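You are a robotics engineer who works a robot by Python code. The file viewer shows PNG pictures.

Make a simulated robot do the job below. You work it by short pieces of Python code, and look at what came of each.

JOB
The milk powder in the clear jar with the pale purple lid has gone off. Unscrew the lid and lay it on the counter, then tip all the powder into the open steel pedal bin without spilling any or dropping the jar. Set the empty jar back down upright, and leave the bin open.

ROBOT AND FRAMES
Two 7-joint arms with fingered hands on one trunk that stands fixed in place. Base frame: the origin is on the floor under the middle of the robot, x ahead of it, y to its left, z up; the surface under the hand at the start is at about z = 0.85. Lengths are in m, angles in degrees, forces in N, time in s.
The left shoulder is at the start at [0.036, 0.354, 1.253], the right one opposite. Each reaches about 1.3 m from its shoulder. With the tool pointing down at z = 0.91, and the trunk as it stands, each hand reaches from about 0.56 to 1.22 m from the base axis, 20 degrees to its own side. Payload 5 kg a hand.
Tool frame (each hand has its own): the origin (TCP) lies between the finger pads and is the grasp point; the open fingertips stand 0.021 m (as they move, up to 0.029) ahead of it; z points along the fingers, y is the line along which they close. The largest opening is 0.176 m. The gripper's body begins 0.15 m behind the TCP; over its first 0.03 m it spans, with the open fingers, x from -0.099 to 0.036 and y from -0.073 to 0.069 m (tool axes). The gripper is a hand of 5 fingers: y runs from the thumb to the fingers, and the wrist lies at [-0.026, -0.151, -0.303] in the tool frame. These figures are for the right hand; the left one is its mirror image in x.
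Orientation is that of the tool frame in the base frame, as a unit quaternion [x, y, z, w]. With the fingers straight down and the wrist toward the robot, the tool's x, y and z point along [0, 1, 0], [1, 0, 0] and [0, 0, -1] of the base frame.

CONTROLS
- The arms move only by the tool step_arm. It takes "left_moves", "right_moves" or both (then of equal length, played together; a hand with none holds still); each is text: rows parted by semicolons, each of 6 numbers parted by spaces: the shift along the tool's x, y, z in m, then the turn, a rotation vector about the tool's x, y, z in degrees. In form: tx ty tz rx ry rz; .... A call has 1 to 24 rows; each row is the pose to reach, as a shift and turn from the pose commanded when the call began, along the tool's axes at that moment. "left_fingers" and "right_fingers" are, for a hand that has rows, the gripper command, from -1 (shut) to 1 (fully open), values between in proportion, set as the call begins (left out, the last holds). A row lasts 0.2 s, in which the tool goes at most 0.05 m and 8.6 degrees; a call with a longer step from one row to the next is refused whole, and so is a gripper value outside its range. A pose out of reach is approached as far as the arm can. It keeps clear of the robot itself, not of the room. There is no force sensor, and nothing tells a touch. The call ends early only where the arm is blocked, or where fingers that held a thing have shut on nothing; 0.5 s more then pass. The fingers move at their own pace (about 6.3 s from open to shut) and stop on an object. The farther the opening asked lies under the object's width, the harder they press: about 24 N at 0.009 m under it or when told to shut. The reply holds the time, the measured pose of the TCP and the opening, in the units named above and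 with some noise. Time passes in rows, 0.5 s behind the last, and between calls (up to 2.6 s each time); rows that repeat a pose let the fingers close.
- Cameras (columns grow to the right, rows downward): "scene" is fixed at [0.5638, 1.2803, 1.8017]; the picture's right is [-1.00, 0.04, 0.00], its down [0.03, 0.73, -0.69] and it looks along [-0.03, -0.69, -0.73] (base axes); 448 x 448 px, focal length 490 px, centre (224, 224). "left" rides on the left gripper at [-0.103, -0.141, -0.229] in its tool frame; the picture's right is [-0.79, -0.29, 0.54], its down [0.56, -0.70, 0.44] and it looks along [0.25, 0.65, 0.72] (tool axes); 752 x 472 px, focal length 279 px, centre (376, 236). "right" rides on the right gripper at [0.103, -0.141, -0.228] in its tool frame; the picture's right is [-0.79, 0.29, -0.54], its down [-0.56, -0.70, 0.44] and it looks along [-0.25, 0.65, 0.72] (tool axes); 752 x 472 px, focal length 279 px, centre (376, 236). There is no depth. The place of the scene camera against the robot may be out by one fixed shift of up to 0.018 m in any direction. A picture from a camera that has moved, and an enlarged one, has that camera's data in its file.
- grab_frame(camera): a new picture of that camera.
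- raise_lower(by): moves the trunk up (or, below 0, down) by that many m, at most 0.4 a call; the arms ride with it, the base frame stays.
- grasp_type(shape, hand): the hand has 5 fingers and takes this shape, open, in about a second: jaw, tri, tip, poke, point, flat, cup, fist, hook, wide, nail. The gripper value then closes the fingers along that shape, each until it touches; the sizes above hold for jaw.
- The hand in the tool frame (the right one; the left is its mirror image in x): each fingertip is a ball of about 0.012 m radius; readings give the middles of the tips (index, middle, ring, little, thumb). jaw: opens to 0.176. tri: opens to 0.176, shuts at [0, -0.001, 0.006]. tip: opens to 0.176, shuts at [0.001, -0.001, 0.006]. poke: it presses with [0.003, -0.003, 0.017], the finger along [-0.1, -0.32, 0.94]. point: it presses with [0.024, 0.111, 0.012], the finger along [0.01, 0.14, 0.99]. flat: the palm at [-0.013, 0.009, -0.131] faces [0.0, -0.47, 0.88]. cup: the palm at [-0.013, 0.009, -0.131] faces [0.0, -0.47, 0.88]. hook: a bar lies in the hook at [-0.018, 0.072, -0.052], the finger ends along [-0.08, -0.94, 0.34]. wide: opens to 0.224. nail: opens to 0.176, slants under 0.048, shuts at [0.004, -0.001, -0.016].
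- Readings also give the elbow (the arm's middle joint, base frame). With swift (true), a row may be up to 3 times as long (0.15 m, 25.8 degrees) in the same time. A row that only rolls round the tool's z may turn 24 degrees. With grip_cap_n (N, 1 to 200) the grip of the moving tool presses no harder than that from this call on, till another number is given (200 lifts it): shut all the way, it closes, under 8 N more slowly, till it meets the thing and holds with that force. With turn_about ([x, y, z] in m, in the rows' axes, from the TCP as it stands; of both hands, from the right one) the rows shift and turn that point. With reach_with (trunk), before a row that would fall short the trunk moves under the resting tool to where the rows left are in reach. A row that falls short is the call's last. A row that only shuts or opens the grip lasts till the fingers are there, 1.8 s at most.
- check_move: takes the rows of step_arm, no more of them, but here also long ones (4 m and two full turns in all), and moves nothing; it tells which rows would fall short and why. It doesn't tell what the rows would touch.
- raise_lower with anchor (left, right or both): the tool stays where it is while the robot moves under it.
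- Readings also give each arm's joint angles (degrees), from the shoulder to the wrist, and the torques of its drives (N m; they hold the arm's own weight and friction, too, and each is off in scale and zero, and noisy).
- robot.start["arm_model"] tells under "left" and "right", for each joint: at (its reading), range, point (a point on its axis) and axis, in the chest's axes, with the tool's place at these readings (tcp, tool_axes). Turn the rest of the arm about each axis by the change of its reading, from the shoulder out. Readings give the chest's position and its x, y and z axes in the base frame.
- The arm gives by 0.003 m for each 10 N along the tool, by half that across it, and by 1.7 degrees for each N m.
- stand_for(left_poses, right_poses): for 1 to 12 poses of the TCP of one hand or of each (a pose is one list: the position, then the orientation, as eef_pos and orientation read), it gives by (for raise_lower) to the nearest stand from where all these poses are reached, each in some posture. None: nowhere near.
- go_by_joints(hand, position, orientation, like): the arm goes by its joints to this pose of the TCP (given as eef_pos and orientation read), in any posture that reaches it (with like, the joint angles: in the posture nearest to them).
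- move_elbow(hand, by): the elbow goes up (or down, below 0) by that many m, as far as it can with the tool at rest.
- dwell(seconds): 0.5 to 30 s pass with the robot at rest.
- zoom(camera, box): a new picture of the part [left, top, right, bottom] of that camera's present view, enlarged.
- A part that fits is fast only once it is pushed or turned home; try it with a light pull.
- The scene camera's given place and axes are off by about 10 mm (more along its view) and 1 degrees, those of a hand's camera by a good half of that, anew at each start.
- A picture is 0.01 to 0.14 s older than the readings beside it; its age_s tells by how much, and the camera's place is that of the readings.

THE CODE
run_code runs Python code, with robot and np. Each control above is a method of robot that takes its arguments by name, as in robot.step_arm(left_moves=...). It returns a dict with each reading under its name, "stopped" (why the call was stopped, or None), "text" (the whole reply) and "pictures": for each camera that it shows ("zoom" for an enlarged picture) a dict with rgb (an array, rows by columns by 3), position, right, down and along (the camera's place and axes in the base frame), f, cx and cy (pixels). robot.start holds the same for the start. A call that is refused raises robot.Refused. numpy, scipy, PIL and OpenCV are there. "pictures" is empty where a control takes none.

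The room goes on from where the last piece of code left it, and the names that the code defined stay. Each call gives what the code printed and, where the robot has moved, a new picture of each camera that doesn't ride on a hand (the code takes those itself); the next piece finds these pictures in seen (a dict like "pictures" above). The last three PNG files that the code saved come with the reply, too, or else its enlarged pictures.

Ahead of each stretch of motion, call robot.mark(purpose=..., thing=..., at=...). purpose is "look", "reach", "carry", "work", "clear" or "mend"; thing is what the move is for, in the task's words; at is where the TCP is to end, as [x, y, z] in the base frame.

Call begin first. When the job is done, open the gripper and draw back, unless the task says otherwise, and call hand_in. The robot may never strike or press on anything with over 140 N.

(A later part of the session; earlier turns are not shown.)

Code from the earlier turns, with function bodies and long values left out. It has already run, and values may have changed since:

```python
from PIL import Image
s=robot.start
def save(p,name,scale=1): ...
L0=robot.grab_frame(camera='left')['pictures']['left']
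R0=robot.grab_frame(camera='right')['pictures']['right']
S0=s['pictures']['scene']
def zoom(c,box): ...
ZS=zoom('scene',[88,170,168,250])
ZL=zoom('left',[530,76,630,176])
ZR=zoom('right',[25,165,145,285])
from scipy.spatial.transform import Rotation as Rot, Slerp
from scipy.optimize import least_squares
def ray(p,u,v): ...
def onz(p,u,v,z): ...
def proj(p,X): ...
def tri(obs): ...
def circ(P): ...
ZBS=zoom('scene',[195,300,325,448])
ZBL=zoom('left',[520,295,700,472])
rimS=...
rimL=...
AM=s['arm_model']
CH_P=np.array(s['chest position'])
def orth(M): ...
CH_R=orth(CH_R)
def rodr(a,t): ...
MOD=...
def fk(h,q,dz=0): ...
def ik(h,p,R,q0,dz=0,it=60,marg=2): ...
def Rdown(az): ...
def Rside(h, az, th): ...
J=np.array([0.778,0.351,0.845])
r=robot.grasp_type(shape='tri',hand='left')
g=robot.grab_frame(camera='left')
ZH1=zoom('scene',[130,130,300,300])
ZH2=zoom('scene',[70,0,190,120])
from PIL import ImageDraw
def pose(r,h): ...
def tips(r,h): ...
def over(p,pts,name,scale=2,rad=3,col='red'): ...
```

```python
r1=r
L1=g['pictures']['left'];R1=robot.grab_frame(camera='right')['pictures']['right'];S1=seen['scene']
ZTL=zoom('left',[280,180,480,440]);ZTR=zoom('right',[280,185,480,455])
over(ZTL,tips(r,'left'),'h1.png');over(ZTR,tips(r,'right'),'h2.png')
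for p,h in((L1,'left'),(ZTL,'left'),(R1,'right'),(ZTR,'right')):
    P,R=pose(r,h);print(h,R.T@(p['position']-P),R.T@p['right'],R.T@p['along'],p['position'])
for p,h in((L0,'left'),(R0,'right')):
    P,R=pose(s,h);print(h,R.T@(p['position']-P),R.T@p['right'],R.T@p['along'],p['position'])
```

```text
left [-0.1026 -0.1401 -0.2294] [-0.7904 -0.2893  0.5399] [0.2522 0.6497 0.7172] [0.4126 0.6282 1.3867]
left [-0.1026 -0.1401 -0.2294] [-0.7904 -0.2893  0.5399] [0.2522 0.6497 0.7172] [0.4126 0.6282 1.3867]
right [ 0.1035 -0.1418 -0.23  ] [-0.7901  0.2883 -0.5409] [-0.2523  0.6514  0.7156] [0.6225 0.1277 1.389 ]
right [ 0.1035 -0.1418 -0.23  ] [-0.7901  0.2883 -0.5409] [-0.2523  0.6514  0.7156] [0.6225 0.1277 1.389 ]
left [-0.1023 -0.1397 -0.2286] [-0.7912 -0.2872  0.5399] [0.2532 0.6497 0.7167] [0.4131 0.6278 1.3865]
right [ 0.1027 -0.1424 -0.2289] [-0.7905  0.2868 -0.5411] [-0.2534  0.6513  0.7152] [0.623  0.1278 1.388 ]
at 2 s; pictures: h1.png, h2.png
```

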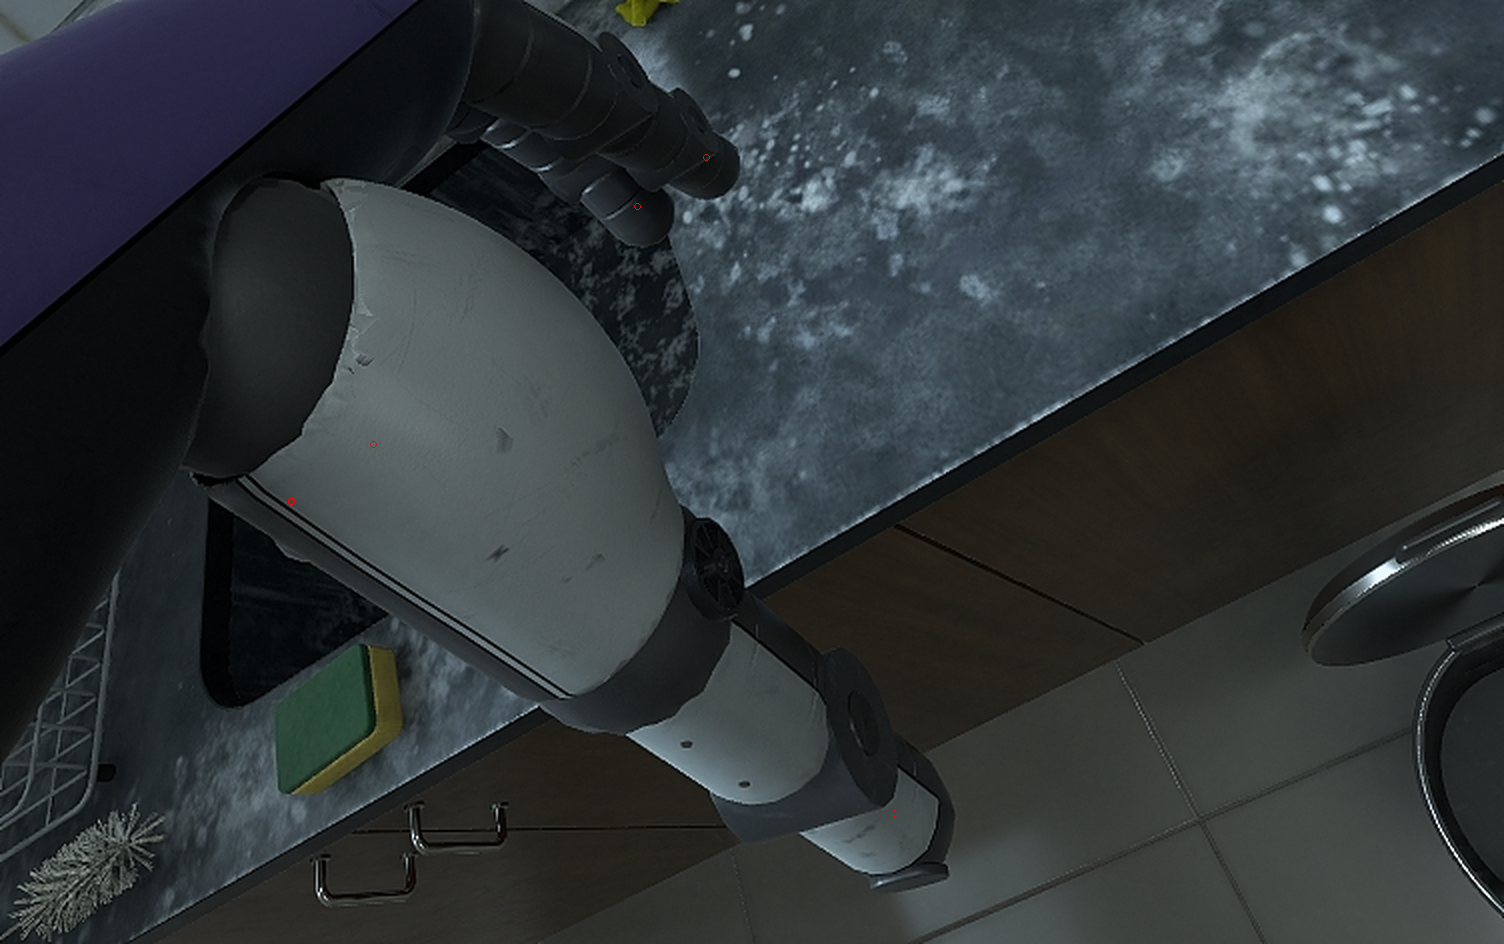

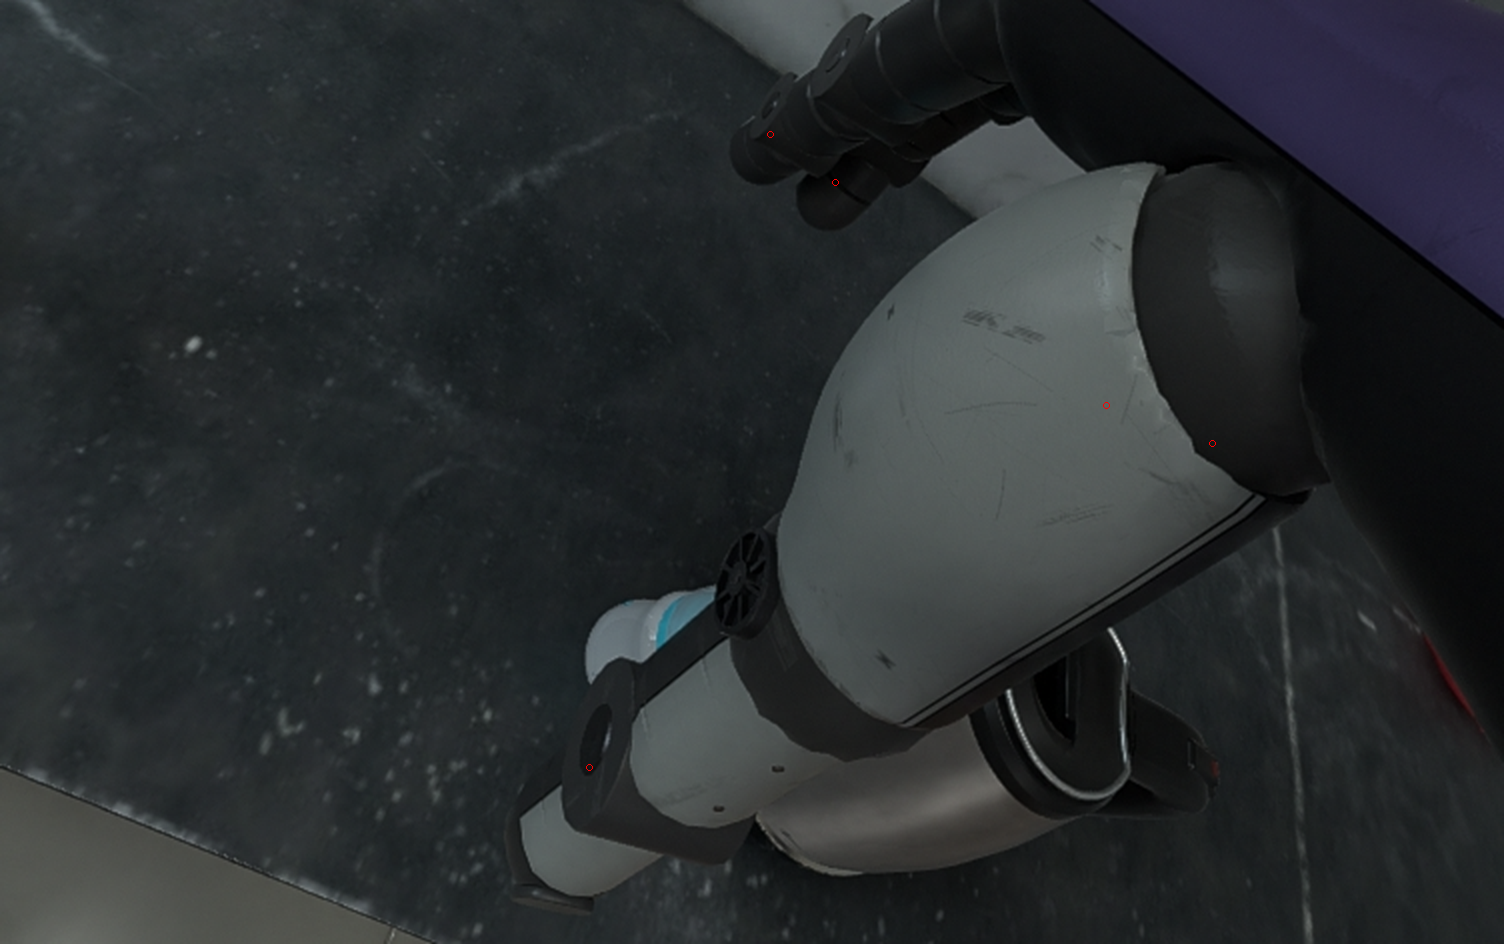

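```python
import cv2
CAL={c:np.zeros(6) for c in('scene','left','right')}
def cal(p,c,v=None):
    v=CAL[c] if v is None else v
    M=np.c_[p['right'],p['down'],p['along']];M2=M@Rot.from_rotvec(v[3:]).as_matrix()
    q=dict(p);q.update(position=p['position']+M@v[:3],right=M2[:,0],down=M2[:,1],along=M2[:,2]);return q
X0,X1,Y0,Y1,RES=0.64,1.2,-0.05,0.85,0.001
GX,GY=np.meshgrid(np.arange(X0,X1,RES),np.arange(Y0,Y1,RES))
def rect(p,z):
    uv=proj(p,np.c_[GX.ravel(),GY.ravel(),np.full(GX.size,z)]).astype(np.float32)-0.5
    g=cv2.cvtColor(np.asarray(p['rgb']).astype(np.uint8),cv2.COLOR_RGB2GRAY).astype(np.float32)
    return cv2.remap(g,uv[:,0].reshape(GX.shape),uv[:,1].reshape(GX.shape),cv2.INTER_CUBIC,borderValue=0)
def hp(a): a=np.log(np.maximum(a,0)+10);return cv2.GaussianBlur(a,(0,0),1.5)-cv2.GaussianBlur(a,(0,0),10)
ZC=0.845
VS=zoom('scene',[0,130,200,330]);VL=zoom('left',[420,30,752,270]);VR=zoom('right',[0,100,380,400])
ref=hp(rect(VS,ZC));W=24
cs=cv2.goodFeaturesToTrack(ref,400,0.001,22,blockSize=9)[:,0].astype(int)
cs=[c for c in cs if 30<c[0]<GX.shape[1]-30 and 30<c[1]<GX.shape[0]-30]
FE=[np.array([X0+c[0]*RES,Y0+c[1]*RES,ZC]) for c in cs]
keep=[]
for i,X in enumerate(FE):
    u,v=proj(S1,X)[0]
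    if not(12<u<175 and 142<v<318):continue
    if 98<u<157 and 175<v<242 or (u>130 and 180<v<285):continue
    keep.append(i)
cs=[cs[i] for i in keep];FE=[FE[i] for i in keep]
FUV=[proj(VS,X)[0] for X in FE]
def match(p,c,S=28,thr=0.7):
    pc=cal(p,c);rf=hp(rect(cal(VS,'scene'),ZC));im=np.pad(hp(rect(pc,ZC)),60);rf=np.pad(rf,60);out={}
    for i,uv in enumerate(FUV):
        X=onz(cal(VS,'scene'),*uv,ZC);fx,fy=(X[0]-X0)/RES+60,(X[1]-Y0)/RES+60;x,y=int(round(fx)),int(round(fy))
        t=rf[y-W:y+W+1,x-W:x+W+1];w=im[y-W-S:y+W+S+1,x-W-S:x+W+S+1]
        if w.shape!=(2*(W+S)+1,)*2 or w.std()<1e-4:continue
        m=cv2.matchTemplate(w,t,cv2.TM_CCOEFF_NORMED);_,mx,_,(a,b)=cv2.minMaxLoc(m)
        if mx<thr or not(0<a<2*S and 0<b<2*S):continue
        da=0.5*(m[b,a-1]-m[b,a+1])/(m[b,a-1]-2*mx+m[b,a+1]);db=0.5*(m[b-1,a]-m[b+1,a])/(m[b-1,a]-2*mx+m[b+1,a])
        out[i]=proj(pc,X+[(a+da-S)*RES,(b+db-S)*RES,0])[0]
    return out
VIEWS=[('left',VL,match(VL,'left')),('right',VR,match(VR,'right'))]
print(len(FE),[len(v[2]) for v in VIEWS])
TL,TR=tips(r1,'left'),tips(r1,'right')
KN=[('left',ZTL,707,167,TL[0],.0015),('left',ZTL,641,214,TL[1],.0015),('left',ZTL,893,818,TL[4],.002),('right',ZTR,760,153,TR[0],.0015),('right',ZTR,829,197,TR[1],.0015),('right',ZTR,568,830,TR[4],.002),
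('scene',ZH1,161,718,TL[1],.002),('scene',ZH1,768,652,TL[4],.002),('scene',ZH1,530,610,TL[3],.002),('scene',ZH2,184,484,TR[0],.002),('scene',ZH2,733,448,TR[4],.002),('scene',ZH2,460,125,TR[2],.002)]
FREE=[[('scene',ZS,411,272),('left',ZL,744,281),('right',ZR,625,348)],[('scene',ZBS,203,280),('left',ZBL,472,210)]]
FLOOR=[[('scene',ZBS,256,340),('left',ZBL,1020,232)]]
def rays(p,uv):
    uv=np.atleast_2d(uv);d=p['along']+np.outer((uv[:,0]-p['cx'])/p['f'],p['right'])+np.outer((uv[:,1]-p['cy'])/p['f'],p['down']);return d
def onzs(p,uv,z):
    d=rays(p,uv);return p['position']+d*((z-p['position'][2])/d[:,2])[:,None]
def ba():
    global ZC
    def res(x,show=False):
        C=dict(scene=x[:6],left=x[6:12],right=x[12:18]);z=x[18];o=[]
        o+=list(C['scene']/np.r_[.011,.011,.016,[.013]*3]);o+=list(C['left']/np.r_[.004,.004,.007,[.008]*3]);o+=list(C['right']/np.r_[.004,.004,.007,[.008]*3]);o.append((z-.85)/.006)
        Xs=onzs(cal(VS,'scene',C['scene']),np.array(FUV),z)
        for k,(c,p,m) in enumerate(VIEWS):
            n=x[19+6*k:25+6*k];o+=list(n/np.r_[[.0005]*3,[.0012]*3])
            if not m: continue
            e=(onzs(cal(p,c,C[c]+n),np.array(list(m.values())),z)-Xs[list(m)])[:,:2];en=np.linalg.norm(e,axis=1)
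            if show:print(c,len(m),'median',np.median(en).round(5))
            o+=list((e/.001/((1+(en/.002)**2)**.4)[:,None]).ravel())
        for c,p,u,v,X,sg in KN:
            pc=cal(p,c,C[c]);e=(proj(pc,X)[0]-[u/2,v/2])/p['f']*((X-pc['position'])@pc['along']);o+=list(e/sg)
            if show:print('kn',c,e,end=';')
        for F in FREE:
            X,_=tri([(cal(p,c,C[c]),u/2,v/2) for c,p,u,v in F])
            if show:print('free',X,_)
            for c,p,u,v in F:
                pc=cal(p,c,C[c]);o+=list((proj(pc,X)[0]-[u/2,v/2])/p['f']/.003)
        for F in FLOOR:
            a,b=[onz(cal(p,c,C[c]),u/2,v/2,0) for c,p,u,v in F];o+=list((a-b)[:2]/.004)
        return np.array(o)
    x=np.r_[CAL['scene'],CAL['left'],CAL['right'],ZC,np.zeros(6*len(VIEWS))]
    so=least_squares(res,x,x_scale=.005);x=so.x;res(x,True)
    CAL.update(scene=x[:6],left=x[6:12],right=x[12:18]);ZC=x[18]
    sd=np.sqrt(np.diag(np.linalg.inv(so.jac.T@so.jac)));print(CAL,'ZC',ZC,sd[18])
def jarfit():
    cS,cL,cR=cal(ZS,'scene'),cal(ZL,'left'),cal(ZR,'right')
    print('base',circ([onz(cS,u/2,v/2,ZC+.002) for u,v in [(312,640),(350,685),(400,704),(460,709),(530,694),(590,660),(630,610)]]),
      circ([onz(cL,u/2,v/2,ZC+.002) for u,v in [(528,745),(570,787),(630,813),(710,821),(800,806),(880,774),(950,722),(987,665)]]),
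      circ([onz(cR,u/2,v/2,ZC+.002) for u,v in [(500,748),(560,788),(640,813),(730,820),(830,806),(930,768),(1000,712),(1038,640)]]))
    for zt in(ZC+.103,ZC+.107):
      print('lid',zt,circ([onz(cS,u/2,v/2,zt) for u,v in [(255,290),(280,232),(340,188),(430,171),(510,187),(560,235)]]),
      circ([onz(cL,u/2,v/2,zt) for u,v in [(504,340),(530,275),(600,207),(700,156),(820,135),(920,152),(980,210)]]),
      circ([onz(cR,u/2,v/2,zt) for u,v in [(298,350),(325,280),(400,215),(500,174),(630,158),(760,178),(870,232),(935,300)]]))
ba();jarfit()
```

```text
243 [130, 169]
left 130 median 0.00014
right 169 median 0.0002
kn left [ 0.0004 -0.    ];kn left [-0.0003  0.0004];kn left [-0.0005 -0.002 ];kn right [ 0.0007 -0.001 ];kn right [0.0001 0.0008];kn right [ 0.0005 -0.001 ];kn scene [0.0016 0.0004];kn scene [-0.0002  0.0009];kn scene [-0.0001 -0.0008];kn scene [-0.0022  0.0001];kn scene [ 0.0004 -0.0009];kn scene [ 0.0019 -0.0001];free [0.7794 0.3482 0.9578] [0.0004, 0.0004, 0.0004]
free [0.5489 0.5857 0.5923] [0.001, 0.001]
{'scene': array([-0.0032, -0.0021, -0.011 ,  0.008 ,  0.0041,  0.0048]), 'left': array([ 0.0009, -0.0045, -0.0069, -0.0044, -0.0033,  0.0035]), 'right': array([ 0.0044, -0.0056,  0.0103,  0.0014, -0.0034,  0.0084])} ZC 0.8505791025310449 0.0013869385751911951
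base (array([0.7808, 0.3476]), np.float64(0.0401), np.float64(0.0004)) (array([0.7817, 0.348 ]), np.float64(0.0405), np.float64(0.0002)) (array([0.7815, 0.3481]), np.float64(0.0403), np.float64(0.0001))
lid 0.9535791025310448 (array([0.7809, 0.3442]), np.float64(0.0353), np.float64(0.0004)) (array([0.7839, 0.3467]), np.float64(0.0355), np.float64(0.0004)) (array([0.7819, 0.3493]), np.float64(0.0355), np.float64(0.0005))
lid 0.9575791025310448 (array([0.7799, 0.3486]), np.float64(0.0351), np.float64(0.0004)) (array([0.7805, 0.3492]), np.float64(0.0351), np.float64(0.0004)) (array([0.7805, 0.3472]), np.float64(0.0352), np.float64(0.0005))
at 2 s; pictures: 018_zoom.png, 019_zoom.png, 020_zoom.png
```

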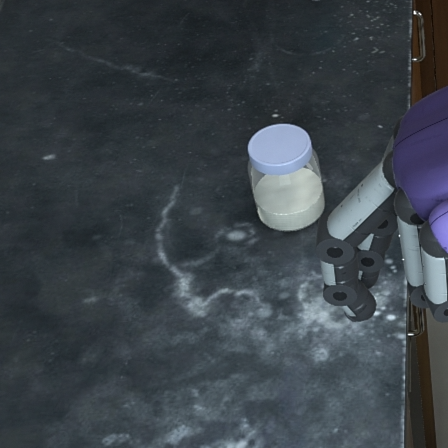

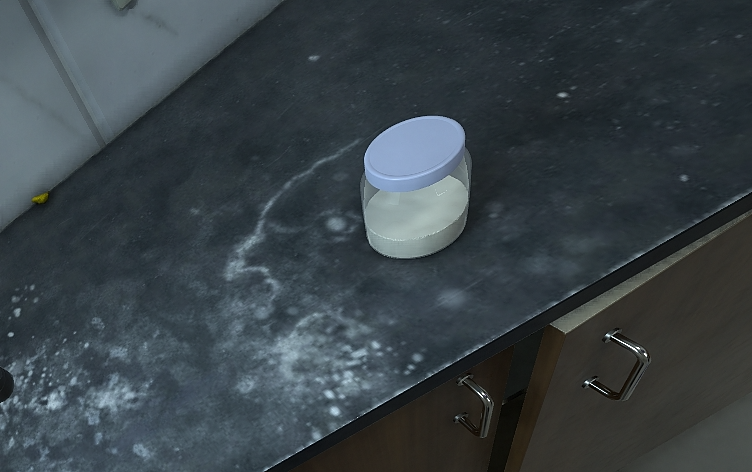

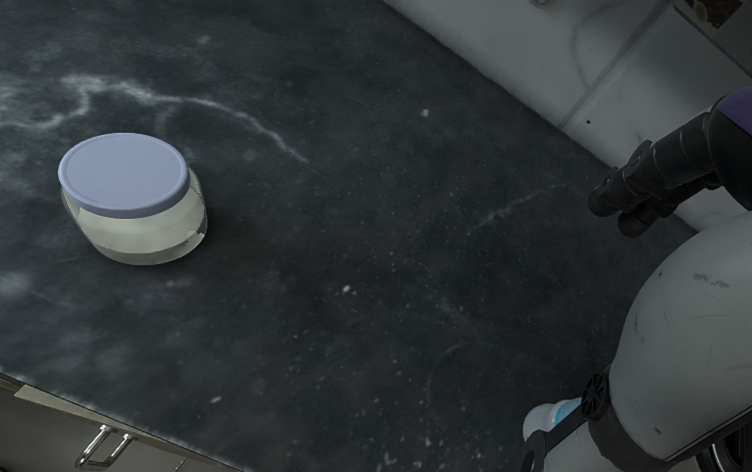

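```python
J=np.array([0.7806,0.3482,ZC])
def ring(c,rad,n=60): t=np.linspace(0,2*np.pi,n);return np.array(c)+np.c_[np.cos(t),np.sin(t),0*t]*rad
pts=np.vstack([ring(J+[0,0,h],rad) for h,rad in((0.105,.0352),(0.091,.0352),(0.076,.0405),(0.002,.0405))])
over(cal(ZL,'left'),pts,'a.png',rad=2)
def toolpt(p,u,v,h,x):
    P,R=pose(r1,h);o,d=ray(cal(p,'scene'),u/2,v/2);o=R.T@(o-P);d=R.T@d;return o+d*(x-o[0])/d[0]
for n,u,v,x in(('mid PIP',102,594,.031),('mid DIP',114,696,.029),('idx DIP',180,617,-.003),('idx PIP',214,528,-.005),('little PIP',375,731,.089),('little DIP',487,700,.082),('palm corner',375,597,.1),('palm heel',718,405,.09)):
    print(n,toolpt(ZH1,u,v,'left',x))
for n,u,v,x in(('idx MCP',232,100,.036),('idx PIP',198,317,.033),('idx DIP',184,430,.029),('mid PIP',113,255,-.003),('mid DIP',134,388,-.003),('ring PIP',319,233,-.034),('ring DIP',446,218,-.034),('th IP',698,373,.017),('th MCP',630,228,.025),('th base',540,40,.02)):
    print(n,toolpt(ZH2,u,v,'right',x))
print('th MCP tri',(lambda X:pose(r1,'right')[1].T@(X[0]-pose(r1,'right')[0]))(tri([(cal(ZH2,'scene'),315,114),(cal(ZTR,'right'),370,290)])))
print('idx PIP tri',(lambda X:pose(r1,'right')[1].T@(X[0]-pose(r1,'right')[0]))(tri([(cal(ZH2,'scene'),99,158.5),(cal(ZTR,'right'),420,28)])))
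cS=cal(S0,'scene')
print('bottle',onz(cS,283/2,250/2,ZC),'edge',onz(cS,370/2,200/2,ZC),onz(cS,360/2,800/2,ZC))
for z in(1.0,1.01,1.02):print(onz(cal(ZH2,'scene'),505/2,690/2,z))
for z in(1.05,1.07,1.09):print('kettle top',onz(cal(ZH2,'scene'),450/2,402/2,z))
for z in (0.32,0.335,0.35):
    print(z,circ([onz(cal(ZBS,'scene'),u/2,v/2,z) for u,v in rimS]),circ([onz(cal(ZBL,'left'),u/2,v/2,z) for u,v in rimL]))
```

```text
mid PIP [ 0.031   0.1106 -0.0737]
mid DIP [ 0.029   0.1125 -0.0233]
idx DIP [-0.003   0.0928 -0.0234]
idx PIP [-0.005   0.0787 -0.0625]
little PIP [ 0.089   0.0298 -0.0746]
little DIP [ 0.082  -0.0027 -0.0778]
palm corner [ 0.1     0.0275 -0.1444]
palm heel [ 0.09   -0.0611 -0.2003]
idx MCP [ 0.036   0.0508 -0.1409]
idx PIP [ 0.033   0.0765 -0.0653]
idx DIP [ 0.029   0.0901 -0.0218]
mid PIP [-0.003   0.1099 -0.0713]
mid DIP [-0.003   0.1124 -0.022 ]
ring PIP [-0.034   0.0426 -0.0636]
ring DIP [-0.034  -0.0034 -0.0682]
th IP [ 0.017  -0.0925 -0.0331]
th MCP [ 0.025  -0.0746 -0.09  ]
th base [ 0.02   -0.0509 -0.1521]
th MCP tri [ 0.0282 -0.075  -0.0914]
idx PIP tri [ 0.0298  0.0774 -0.0641]
bottle [ 0.7823 -0.1132  0.8506] edge [ 0.637  -0.2615  0.8506] [0.6367 0.8523 0.8506]
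[ 0.7731 -0.0708  1.    ]
[ 0.7706 -0.0541  1.01  ]
[ 0.768  -0.0373  1.02  ]
kettle top [ 0.8021 -0.223   1.05  ]
kettle top [ 0.7959 -0.1834  1.07  ]
kettle top [ 0.7897 -0.1437  1.09  ]
0.32 (array([0.3968, 0.536 ]), np.float64(0.1216), np.float64(0.0015)) (array([0.4015, 0.5473]), np.float64(0.1232), np.float64(0.002))
0.335 (array([0.3985, 0.5436]), np.float64(0.1204), np.float64(0.0015)) (array([0.4017, 0.5484]), np.float64(0.1215), np.float64(0.0019))
0.35 (array([0.4002, 0.5511]), np.float64(0.1192), np.float64(0.0015)) (array([0.4018, 0.5494]), np.float64(0.1197), np.float64(0.0019))
at 2 s; pictures: a.png
```

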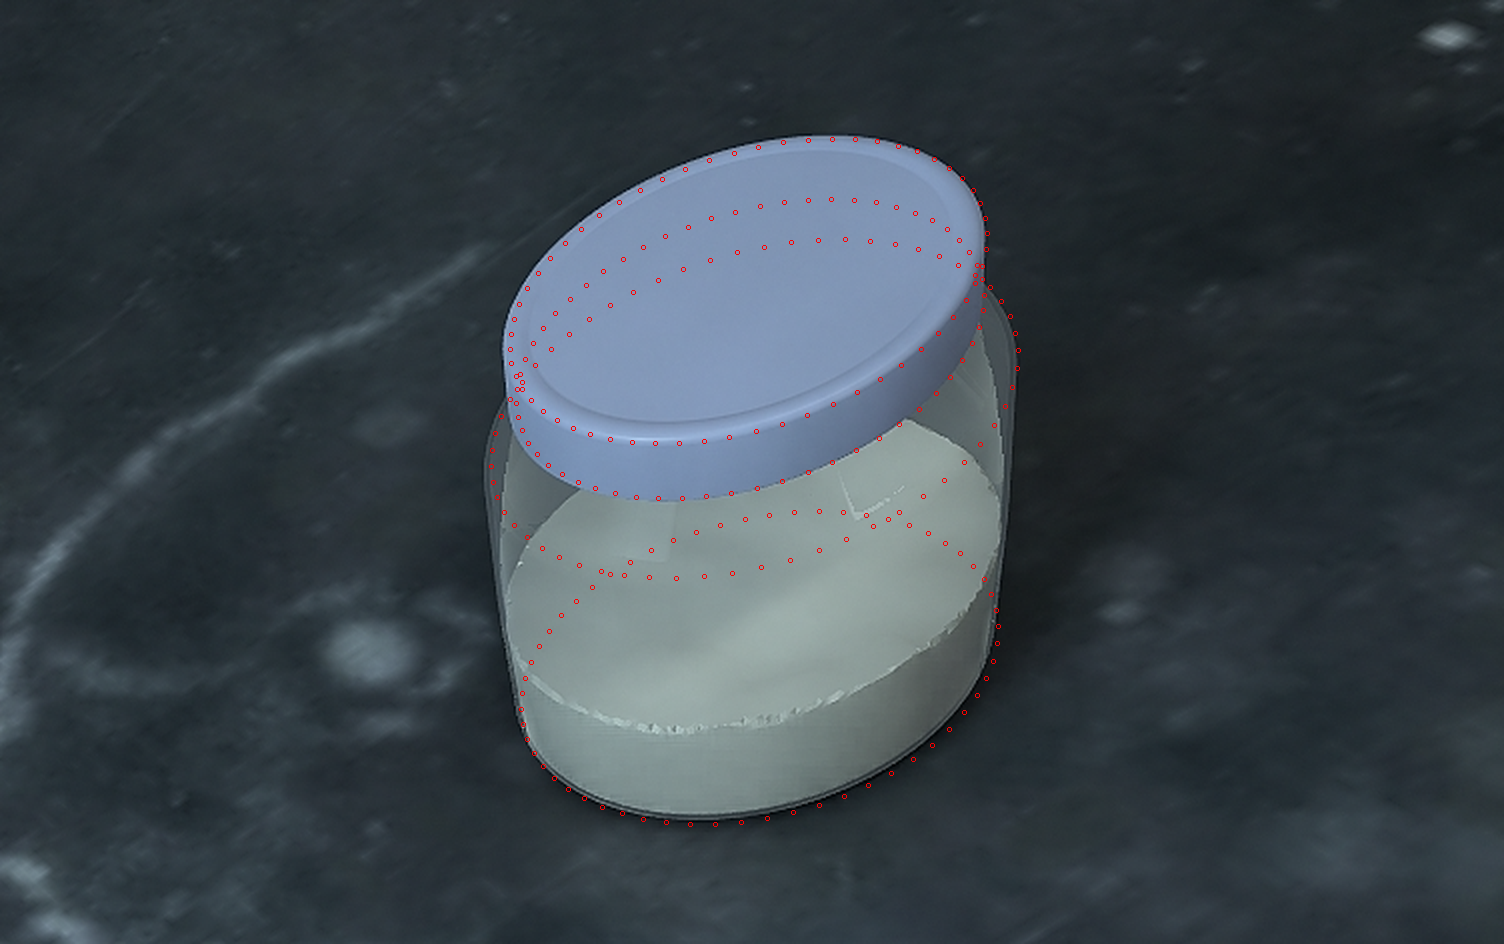

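```python
def hand(h,yf=0.0995,yt=-0.101):
    def bend(P,ytip):
        P=np.array(P,float);b=P[0,1:3];d=P[-1,1:3]-b;a=np.arcsin((ytip-b[0])/np.linalg.norm(d))-np.arctan2(d[0],d[1])
        c,s_=np.cos(a),np.sin(a);D=P[:,1:3]-b;P[:,1]=b[0]+c*D[:,0]+s_*D[:,1];P[:,2]=b[1]-s_*D[:,0]+c*D[:,1];return P
    ch={'idx':bend([(.02,.051,-.141,.018),(.017,.077,-.065,.017),(.016,.09,-.022,.015),(.015,.0995,.006,.012)],yf),
    'mid':bend([(-.018,.056,-.137,.018),(-.016,.11,-.072,.017),(-.016,.112,-.022,.015),(-.015,.0995,.006,.012)],yf),
    'th':bend([(0,-.05,-.152,.032),(.004,-.075,-.091,.023),(0,-.0925,-.033,.017),(0,-.101,.004,.012)],yt),
    'ring':np.array([(-.05,.048,-.14,.018),(-.048,.043,-.064,.017),(-.046,-.003,-.068,.015),(-.043,-.013,-.097,.012)]),
    'lit':np.array([(-.08,.032,-.145,.02),(-.075,.03,-.075,.0195),(-.07,-.003,-.078,.017),(-.064,-.015,-.1,.012)]),
    'p1':np.array([(.015,.04,-.155,.025),(.005,-.08,-.23,.04)]),'p2':np.array([(-.03,.04,-.155,.025),(-.026,-.08,-.23,.05)]),'p3':np.array([(-.078,.025,-.155,.023),(-.06,-.06,-.21,.033)]),
    'wr':np.array([(-.026,-.1,-.24,.052),(-.026,-.151,-.303,.06)]),'cam':np.array([(.103,-.141,-.228,.03),(.05,-.13,-.25,.03)])}
    S=[];N=[]
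    for n,P in ch.items():
        for i in range(len(P)-1):
            for t in np.linspace(0,1,6):S.append(P[i]*(1-t)+P[i+1]*t);N.append(f'{n}{i+t:.1f}')
    S=np.array(S)
    if h=='left':S[:,0]*=-1
    return S,N
def place(S,P,R): return np.c_[P+S[:,:3]@R.T,S[:,3]]
ST,NT=hand('left',.045,-.047);SH,NH=hand('right',.0525,-.053)
iI,iM,iT=NH.index('idx3.0'),NH.index('mid3.0'),NH.index('th3.0');print(ST[[iI,iM,iT]],SH[[iI,iM,iT]])
env=np.c_[np.hypot(ST[:,0],ST[:,1]),0.114-ST[:,2]]
GC=np.array([0,0,0.013]);out=[]
for th in range(20,61,5):
  for roll in(-20,-10,0,10,20):
    R=Rot.from_rotvec([np.radians(roll),0,0]).as_matrix()@Rside('right',0,th);Wp=place(SH,-R@GC,R)
    hz=0.007-(Wp[:,2]-Wp[:,3]).min();Wp[:,2]+=hz
    e2=np.c_[np.hypot(Wp[:,0],Wp[:,1]),Wp[:,2]]
    D=np.linalg.norm(e2[:,None]-env[None],axis=2)-SH[:,3][:,None]-ST[:,3][None];i,j=np.unravel_index(D.argmin(),D.shape)
    print(th,roll,'grasp h',round(hz,3),'clear',round(D.min(),4),NH[i],NT[j],'tips',Wp[[iI,iM,iT],2].round(3))
```

```text
[[-0.015   0.045   0.0137  0.012 ]
 [ 0.015   0.045   0.0121  0.012 ]
 [-0.     -0.047   0.0121  0.012 ]] [[ 0.015   0.0525  0.0138  0.012 ]
 [-0.015   0.0525  0.0124  0.012 ]
 [ 0.     -0.053   0.0121  0.012 ]]
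20 -20 grasp h 0.058 clear -0.0255 idx1.6 mid2.8 tips [0.089 0.062 0.04 ]
20 -10 grasp h 0.061 clear -0.0199 idx2.0 idx3.0 tips [0.084 0.056 0.052]
20 0 grasp h 0.067 clear -0.0147 idx2.0 idx3.0 tips [0.081 0.053 0.067]
20 10 grasp h 0.071 clear -0.0135 th1.6 mid2.2 tips [0.076 0.049 0.081]
20 20 grasp h 0.075 clear -0.0249 th1.6 mid2.0 tips [0.07  0.044 0.093]
25 -20 grasp h 0.049 clear -0.0236 idx1.6 idx3.0 tips [0.079 0.054 0.031]
25 -10 grasp h 0.052 clear -0.0162 idx1.6 idx3.0 tips [0.074 0.048 0.043]
25 0 grasp h 0.057 clear -0.0105 idx1.8 idx3.0 tips [0.071 0.044 0.058]
25 10 grasp h 0.062 clear -0.0122 th1.4 mid2.0 tips [0.066 0.04  0.072]
25 20 grasp h 0.066 clear -0.0235 th1.4 mid2.0 tips [0.06  0.035 0.084]
30 -20 grasp h 0.039 clear -0.0217 idx1.4 idx3.0 tips [0.069 0.045 0.022]
30 -10 grasp h 0.042 clear -0.0145 idx0.8 mid2.0 tips [0.063 0.039 0.033]
30 0 grasp h 0.047 clear -0.0082 idx0.8 mid2.0 tips [0.06  0.035 0.048]
30 10 grasp h 0.052 clear -0.0121 th1.2 mid2.0 tips [0.056 0.031 0.062]
30 20 grasp h 0.056 clear -0.0232 th1.4 mid2.0 tips [0.05  0.027 0.075]
35 -20 grasp h 0.037 clear -0.0264 idx0.8 mid2.2 tips [0.066 0.043 0.019]
35 -10 grasp h 0.032 clear -0.0147 idx0.8 mid2.2 tips [0.053 0.029 0.023]
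35 0 grasp h 0.037 clear -0.0079 idx0.8 mid2.0 tips [0.049 0.026 0.038]
35 10 grasp h 0.043 clear -0.0128 th1.0 mid2.0 tips [0.045 0.022 0.052]
35 20 grasp h 0.048 clear -0.0255 th1.2 mid2.0 tips [0.041 0.019 0.067]
40 -20 grasp h 0.037 clear -0.0311 idx0.6 mid1.8 tips [0.065 0.044 0.019]
40 -10 grasp h 0.028 clear -0.0207 idx0.6 mid2.0 tips [0.048 0.026 0.019]
40 0 grasp h 0.03 clear -0.011 idx0.6 mid2.0 tips [0.041 0.019 0.031]
40 10 grasp h 0.039 clear -0.019 th1.0 mid2.0 tips [0.041 0.019 0.049]
40 20 grasp h 0.047 clear -0.0353 cam0.0 wr0.0 tips [0.04  0.019 0.066]
45 -20 grasp h 0.037 clear -0.0302 idx0.2 mid1.2 tips [0.064 0.045 0.019]
45 -10 grasp h 0.028 clear -0.0294 idx0.6 mid2.0 tips [0.047 0.027 0.019]
45 0 grasp h 0.029 clear -0.0185 idx0.6 mid2.0 tips [0.039 0.019 0.03 ]
45 10 grasp h 0.038 clear -0.0264 th1.0 mid2.0 tips [0.039 0.019 0.048]
45 20 grasp h 0.047 clear -0.0508 cam0.0 wr0.0 tips [0.038 0.019 0.065]
50 -20 grasp h 0.036 clear -0.0315 idx0.8 idx2.0 tips [0.063 0.046 0.019]
50 -10 grasp h 0.028 clear -0.0322 idx0.2 mid1.4 tips [0.046 0.028 0.019]
50 0 grasp h 0.028 clear -0.0255 idx0.6 mid2.0 tips [0.037 0.019 0.029]
50 10 grasp h 0.037 clear -0.033 cam0.0 wr0.0 tips [0.037 0.019 0.047]
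50 20 grasp h 0.046 clear -0.0647 cam0.0 p21.0 tips [0.036 0.019 0.064]
55 -20 grasp h 0.036 clear -0.04 p10.0 lit1.0 tips [0.062 0.047 0.019]
55 -10 grasp h 0.027 clear -0.0344 p10.0 mid1.0 tips [0.044 0.029 0.019]
55 0 grasp h 0.027 clear -0.033 p10.0 mid1.0 tips [0.035 0.019 0.028]
55 10 grasp h 0.036 clear -0.0409 cam0.0 wr0.0 tips [0.035 0.019 0.046]
55 20 grasp h 0.045 clear -0.0657 cam0.0 p20.8 tips [0.034 0.019 0.063]
60 -20 grasp h 0.036 clear -0.04 p10.0 lit1.6 tips [0.061 0.048 0.019]
60 -10 grasp h 0.027 clear -0.0438 p10.2 lit1.0 tips [0.043 0.03  0.019]
60 0 grasp h 0.026 clear -0.0453 p10.2 lit1.0 tips [0.033 0.019 0.027]
60 10 grasp h 0.035 clear -0.0488 wr1.0 cam0.0 tips [0.033 0.019 0.045]
60 20 grasp h 0.044 clear -0.0764 wr1.0 cam0.0 tips [0.032 0.019 0.062]
at 2 s; pictures: none, as the robot has not moved
```

```python
def clear(A,B):
    D=np.linalg.norm(A[:,None,:3]-B[None,:,:3],axis=2)-A[:,3][:,None]-B[:,3][None];i,j=np.unravel_index(D.argmin(),D.shape);return D.min(),NH[i],NT[j]
for th,roll in((33,2),(36,3),(38,2)):
    R=Rot.from_rotvec([np.radians(roll),0,0]).as_matrix()@Rside('right',0,th);Wp=place(SH,-R@GC,R)
    hz=0.005-(Wp[:,2]-Wp[:,3]).min();Wp[:,2]+=hz
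    print(th,roll,hz,Wp[[iI,iM,iT],2])
    for az in range(-180,180,15):
        c=clear(Wp,place(ST,np.array([0,0,.114]),Rdown(az)));print(az,round(c[0]*1000),c[1],c[2],end=' | ')
    print()
```

```text
33 2 0.04050992184275302 [0.0508 0.0264 0.0429]
-180 10 idx0.6 mid2.0 | -165 -1 idx0.8 mid2.2 | -150 -5 idx0.8 mid2.0 | -135 -1 idx1.4 mid2.8 | -120 -1 idx1.2 idx3.0 | -105 -3 idx1.4 idx3.0 | -90 1 idx1.6 idx3.0 | -75 7 idx1.8 idx3.0 | -60 8 th1.6 th3.0 | -45 6 th1.6 th3.0 | -30 8 th1.4 th3.0 | -15 16 th1.4 th3.0 | 0 26 th1.4 th3.0 | 15 15 idx1.0 th3.0 | 30 5 idx1.0 th3.0 | 45 -1 idx1.2 th3.0 | 60 -1 idx1.4 th3.0 | 75 3 idx1.6 th3.0 | 90 10 idx1.8 th3.0 | 105 7 th1.6 mid3.0 | 120 2 th1.2 mid2.2 | 135 -1 th1.0 mid2.0 | 150 4 th1.6 idx3.0 | 165 6 th1.4 idx3.0 | 
36 3 0.03500898379302408 [0.0439 0.0205 0.0383]
-180 11 idx0.6 mid2.0 | -165 -1 idx0.6 mid2.0 | -150 -4 idx0.8 mid2.2 | -135 1 idx1.2 mid2.8 | -120 1 idx1.0 idx3.0 | -105 -1 idx1.2 idx3.0 | -90 3 idx1.4 idx3.0 | -75 10 idx1.6 idx3.0 | -60 8 th1.6 th3.0 | -45 5 th1.4 th3.0 | -30 7 th1.4 th3.0 | -15 14 th1.2 th3.0 | 0 24 th1.2 th3.0 | 15 16 idx1.0 th3.0 | 30 7 idx1.0 th3.0 | 45 1 idx1.2 th3.0 | 60 1 idx1.2 th3.0 | 75 6 idx1.4 th3.0 | 90 13 th1.6 mid3.0 | 105 6 th1.6 mid3.0 | 120 1 th1.2 mid2.2 | 135 -3 th1.0 mid2.0 | 150 3 th0.8 mid2.0 | 165 5 th1.4 idx3.0 | 
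38 2 0.030466582880020677 [0.04   0.0172 0.0329]
-180 10 idx0.6 mid2.0 | -165 -3 idx0.6 mid2.0 | -150 -4 idx0.8 mid2.2 | -135 1 idx1.0 mid2.6 | -120 0 idx1.0 idx3.0 | -105 -1 idx1.2 idx3.0 | -90 4 idx1.4 idx3.0 | -75 11 idx1.6 idx3.0 | -60 10 th1.6 th3.0 | -45 6 th1.4 th3.0 | -30 8 th1.2 th3.0 | -15 15 th1.2 th3.0 | 0 25 th1.2 th3.0 | 15 16 idx0.8 th2.8 | 30 6 idx1.0 th3.0 | 45 1 idx1.0 th3.0 | 60 1 idx1.2 th3.0 | 75 7 idx1.4 th3.0 | 90 14 idx1.6 th3.0 | 105 8 th1.4 mid2.8 | 120 1 th1.0 mid2.0 | 135 -2 th0.8 mid2.0 | 150 4 th0.8 mid2.0 | 165 6 th1.4 idx3.0 |
at 2 s; pictures: none, as the robot has not moved
```

```python
CMD={'left':(np.array([0.5525,0.7312,1.1577]),Rdown(-0.1)),'right':(np.array([0.7645,0.0246,1.1595]),Rdown(0.0))}
for h in CMD: print(h,np.degrees(Rot.from_matrix(pose(r1,h)[1]@CMD[h][1].T).as_rotvec()),np.degrees(Rot.from_matrix(pose(s,h)[1]@CMD[h][1].T).as_rotvec()))
def rows(h,path):
    P0,R0_=CMD[h]
    return '; '.join(' '.join(f'{v:.5f}' for v in np.r_[R0_.T@(P-P0),np.degrees(Rot.from_matrix(R0_.T@R).as_rotvec())]) for P,R in path)
def ease(n,a=True,b=True):
    t=(np.arange(n)+.5)/n;v=np.ones(n)
    if a:v=np.minimum(v,t/.2+.15)
    if b:v=np.minimum(v,(1-t)/.2+.15)
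    return np.cumsum(v)/v.sum()
def line(A,B,n,via=None,a=True,b=True):
    rv=Rot.from_matrix(B[1]@A[1].T).as_rotvec();o=[]
    for t in ease(n,a,b):
        C=[A[0]]+([] if via is None else [np.array(v) for v in via])+[B[0]]
        while len(C)>1:C=[C[i]*(1-t)+C[i+1]*t for i in range(len(C)-1)]
        o.append((C[0],Rot.from_rotvec(rv*t).as_matrix()@A[1]))
    return o
LOG=[]
def go(left=None,right=None,quiet=False,**kw):
    global r
    a=dict(kw)
    for h,p in(('left',left),('right',right)):
        if p is not None:a[h+'_moves']=rows(h,p)
    r=robot.step_arm(**a);LOG.append(r)
    for h,p in(('left',left),('right',right)):
        if p is not None:CMD[h]=p[-1]
    if r['stopped']:print('STOPPED',r['text'])
    elif not quiet: rep()
    return r
def rep():
    print('t',r['time'],'chest',r['chest position'],[l for l in r['text'].split('\n') if not l.startswith(('time','left_','right_','trunk t','chest'))])
    for h in CMD:
        P,R=pose(r,h);print(h,P,'err mm',((P-CMD[h][0])*1000).round(1),'deg',np.degrees(Rot.from_matrix(R@CMD[h][1].T).as_rotvec()).round(1),'w',r[h+'_width'],'tips',[r[h+'_fingertips'][i] for i in(0,1,4)],'\n  q',r[h+'_joint angles'],'tq',r[h+'_joint torques'],'elb',r[h+'_elbow'])
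def chk(left=None,right=None):
    a={h+'_moves':rows(h,p) for h,p in(('left',left),('right',right)) if p is not None}
    c=robot.check_move(**a);print(c['text']);return c
def Rhold(h,az,th,roll):
    a=np.radians(az);return Rot.from_rotvec(np.radians(roll)*np.array([np.cos(a),np.sin(a),0])).as_matrix()@Rside(h,az,th)
AZH=62
RH=Rhold('right',AZH,35,4);fH=np.array([np.cos(np.radians(AZH)),np.sin(np.radians(AZH)),0])
Wp=place(SH,-RH@GC,RH);hz=0.005-(Wp[:,2]-Wp[:,3]).min();print(hz)
PH=J+[0,0,hz]-RH@GC-0.003*fH
preR=(PH-0.075*fH+[0,0,0.04],RH)
preL=(J+[0,0,0.114+0.07],Rdown(AZH-130))
pR=line(CMD['right'],preR,18,via=[[0.71,0.17,1.03]]);pL=line(CMD['left'],preL,18,via=[[0.75,0.40,1.16]])
c=chk(pL,pR);print(c.keys())
chk(right=pR+[(PH,RH)])
chk(left=pL[2::3]+[(J+[0,0,0.114],Rdown(a)) for a in range(AZH-130,190,15)])
```

```text
left [0.0811 0.081  0.5862] [0.     0.     0.2621]
right [ 0.     0.    -0.081] [ 0.     0.    -0.081]
0.03752766904105415
every row is in reach
left fingertips at the last pose, as now bent (base frame): [[0.804, 0.254, 1.029], [0.833, 0.264, 1.028], [0.817, 0.379, 1.128], [0.834, 0.39, 1.133], [0.742, 0.445, 1.031]]
right fingertips at the last pose, as now bent (base frame): [[0.832, 0.235, 0.938], [0.824, 0.221, 0.913], [0.678, 0.183, 0.957], [0.667, 0.166, 0.947], [0.649, 0.321, 0.941]]
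dict_keys(['stopped', 'text', 'every row is in reach', 'left fingertips at the last pose, as now bent (base frame)', 'right fingertips at the last pose, as now bent (base frame)', 'pictures'])
every row is in reach
right fingertips at the last pose, as now bent (base frame): [[0.867, 0.301, 0.898], [0.859, 0.287, 0.873], [0.714, 0.249, 0.917], [0.702, 0.232, 0.907], [0.685, 0.387, 0.901]]
left hand would fall short: row 22, 23, 24 (row 22: joint 3, 7 at its end (1 is at the shoulder); short by 0.001 m and 12.0 degrees; another posture of the arm reaches the last pose; with reach_with the robot looks for a place from which the rows are in reach)
left fingertips at the last pose, as now bent (base frame): [[0.68, 0.353, 0.959], [0.683, 0.324, 0.958], [0.798, 0.309, 1.058], [0.805, 0.29, 1.063], [0.881, 0.364, 0.961]]
at 2 s; pictures: scene
```

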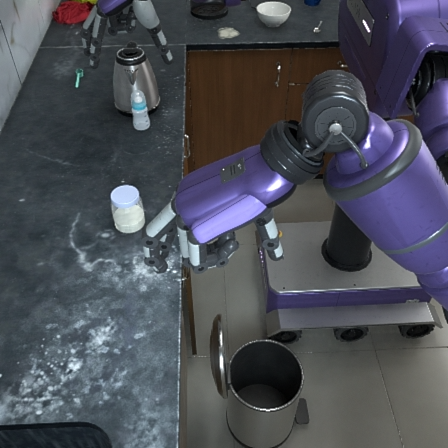

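```python
CMD['left']=(CMD['left'][0],Rdown(0.15))
OBS=np.array([(0.782,-0.113,z,.028) for z in(.88,.92,.96)]+[(0.808,-0.26,z,.09) for z in(.9,.95,1.0)])
def dist(A,B): return (np.linalg.norm(A[:,None,:3]-B[None,:,:3],axis=2)-A[:,3][:,None]-B[:,3][None]).min()
SO={h:hand(h)[0] for h in CMD}
m1=min(dist(place(SO['right'],*p),OBS) for p in pR);m2=min(dist(place(SO['right'],*p),place(SO['left'],*q)) for p,q in zip(pR,pL));print(m1,m2)
assert m1>.04 and m2>.02
robot.mark(purpose='reach',thing='clear jar and its pale purple lid',at=list(map(float,PH)))
go(pL,pR,left_fingers=0.15,right_fingers=0.4)
def zat(c,X,half):
    p=cal(robot.grab_frame(camera=c)['pictures'][c],c);u,v=proj(p,X)[0];H,Wd=p['rgb'].shape[:2]
    b=[int(max(0,u-half)),int(max(0,v-half)),int(min(Wd,u+half)),int(min(H,v+half))];return zoom(c,b)
L2=robot.grab_frame(camera='left')['pictures']['left'];R2=robot.grab_frame(camera='right')['pictures']['right'];r2=r
jp=lambda:np.vstack([ring(J+[0,0,h],rad) for h,rad in((0.105,.0352),(0.002,.0405))])
over(cal(L2,'left'),jp(),'l.png',rad=1);over(cal(R2,'right'),jp(),'r.png',rad=1)
```

```text
0.15757938546315842 0.04567207360664896
t 7.0 chest [0.0347, 0.0003, 1.2541] ["left joints allow a turn about the tool's z of: [50.0, -40.0]", "right joints allow a turn about the tool's z of: [80.0, -100.0]"]
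left [0.7798 0.3487 1.0365] err mm [-0.8  0.5  1.9] deg [0.1 0.  0.4] w 0.1006 tips [[-0.0156, 0.0631, 0.0075], [0.0154, 0.0634, 0.0067], [0.0, -0.0638, 0.0044]] 
  q [-51.4, 129.9, 50.4, 93.3, 137.5, -48.9, -46.9] tq [69.21, 15.49, 33.58, -12.79, 2.9, 3.8, -0.05] elb [0.329, 0.719, 1.4289]
right [0.738  0.2702 0.9347] err mm [-1.4  0.5 -0.8] deg [-0.2  0.1  0.2] w 0.1246 tips [[0.0153, 0.0736, 0.0067], [-0.0155, 0.0745, 0.0067], [0.0003, -0.0756, 0.005]] 
  q [63.1, 3.5, -78.9, 103.7, 4.5, -82.5, 138.6] tq [59.06, -16.2, 32.71, 16.97, -7.76, 2.19, 0.07] elb [0.4706, -0.3487, 1.0069]
at 7 s; pictures: scene, l.png, r.png
```

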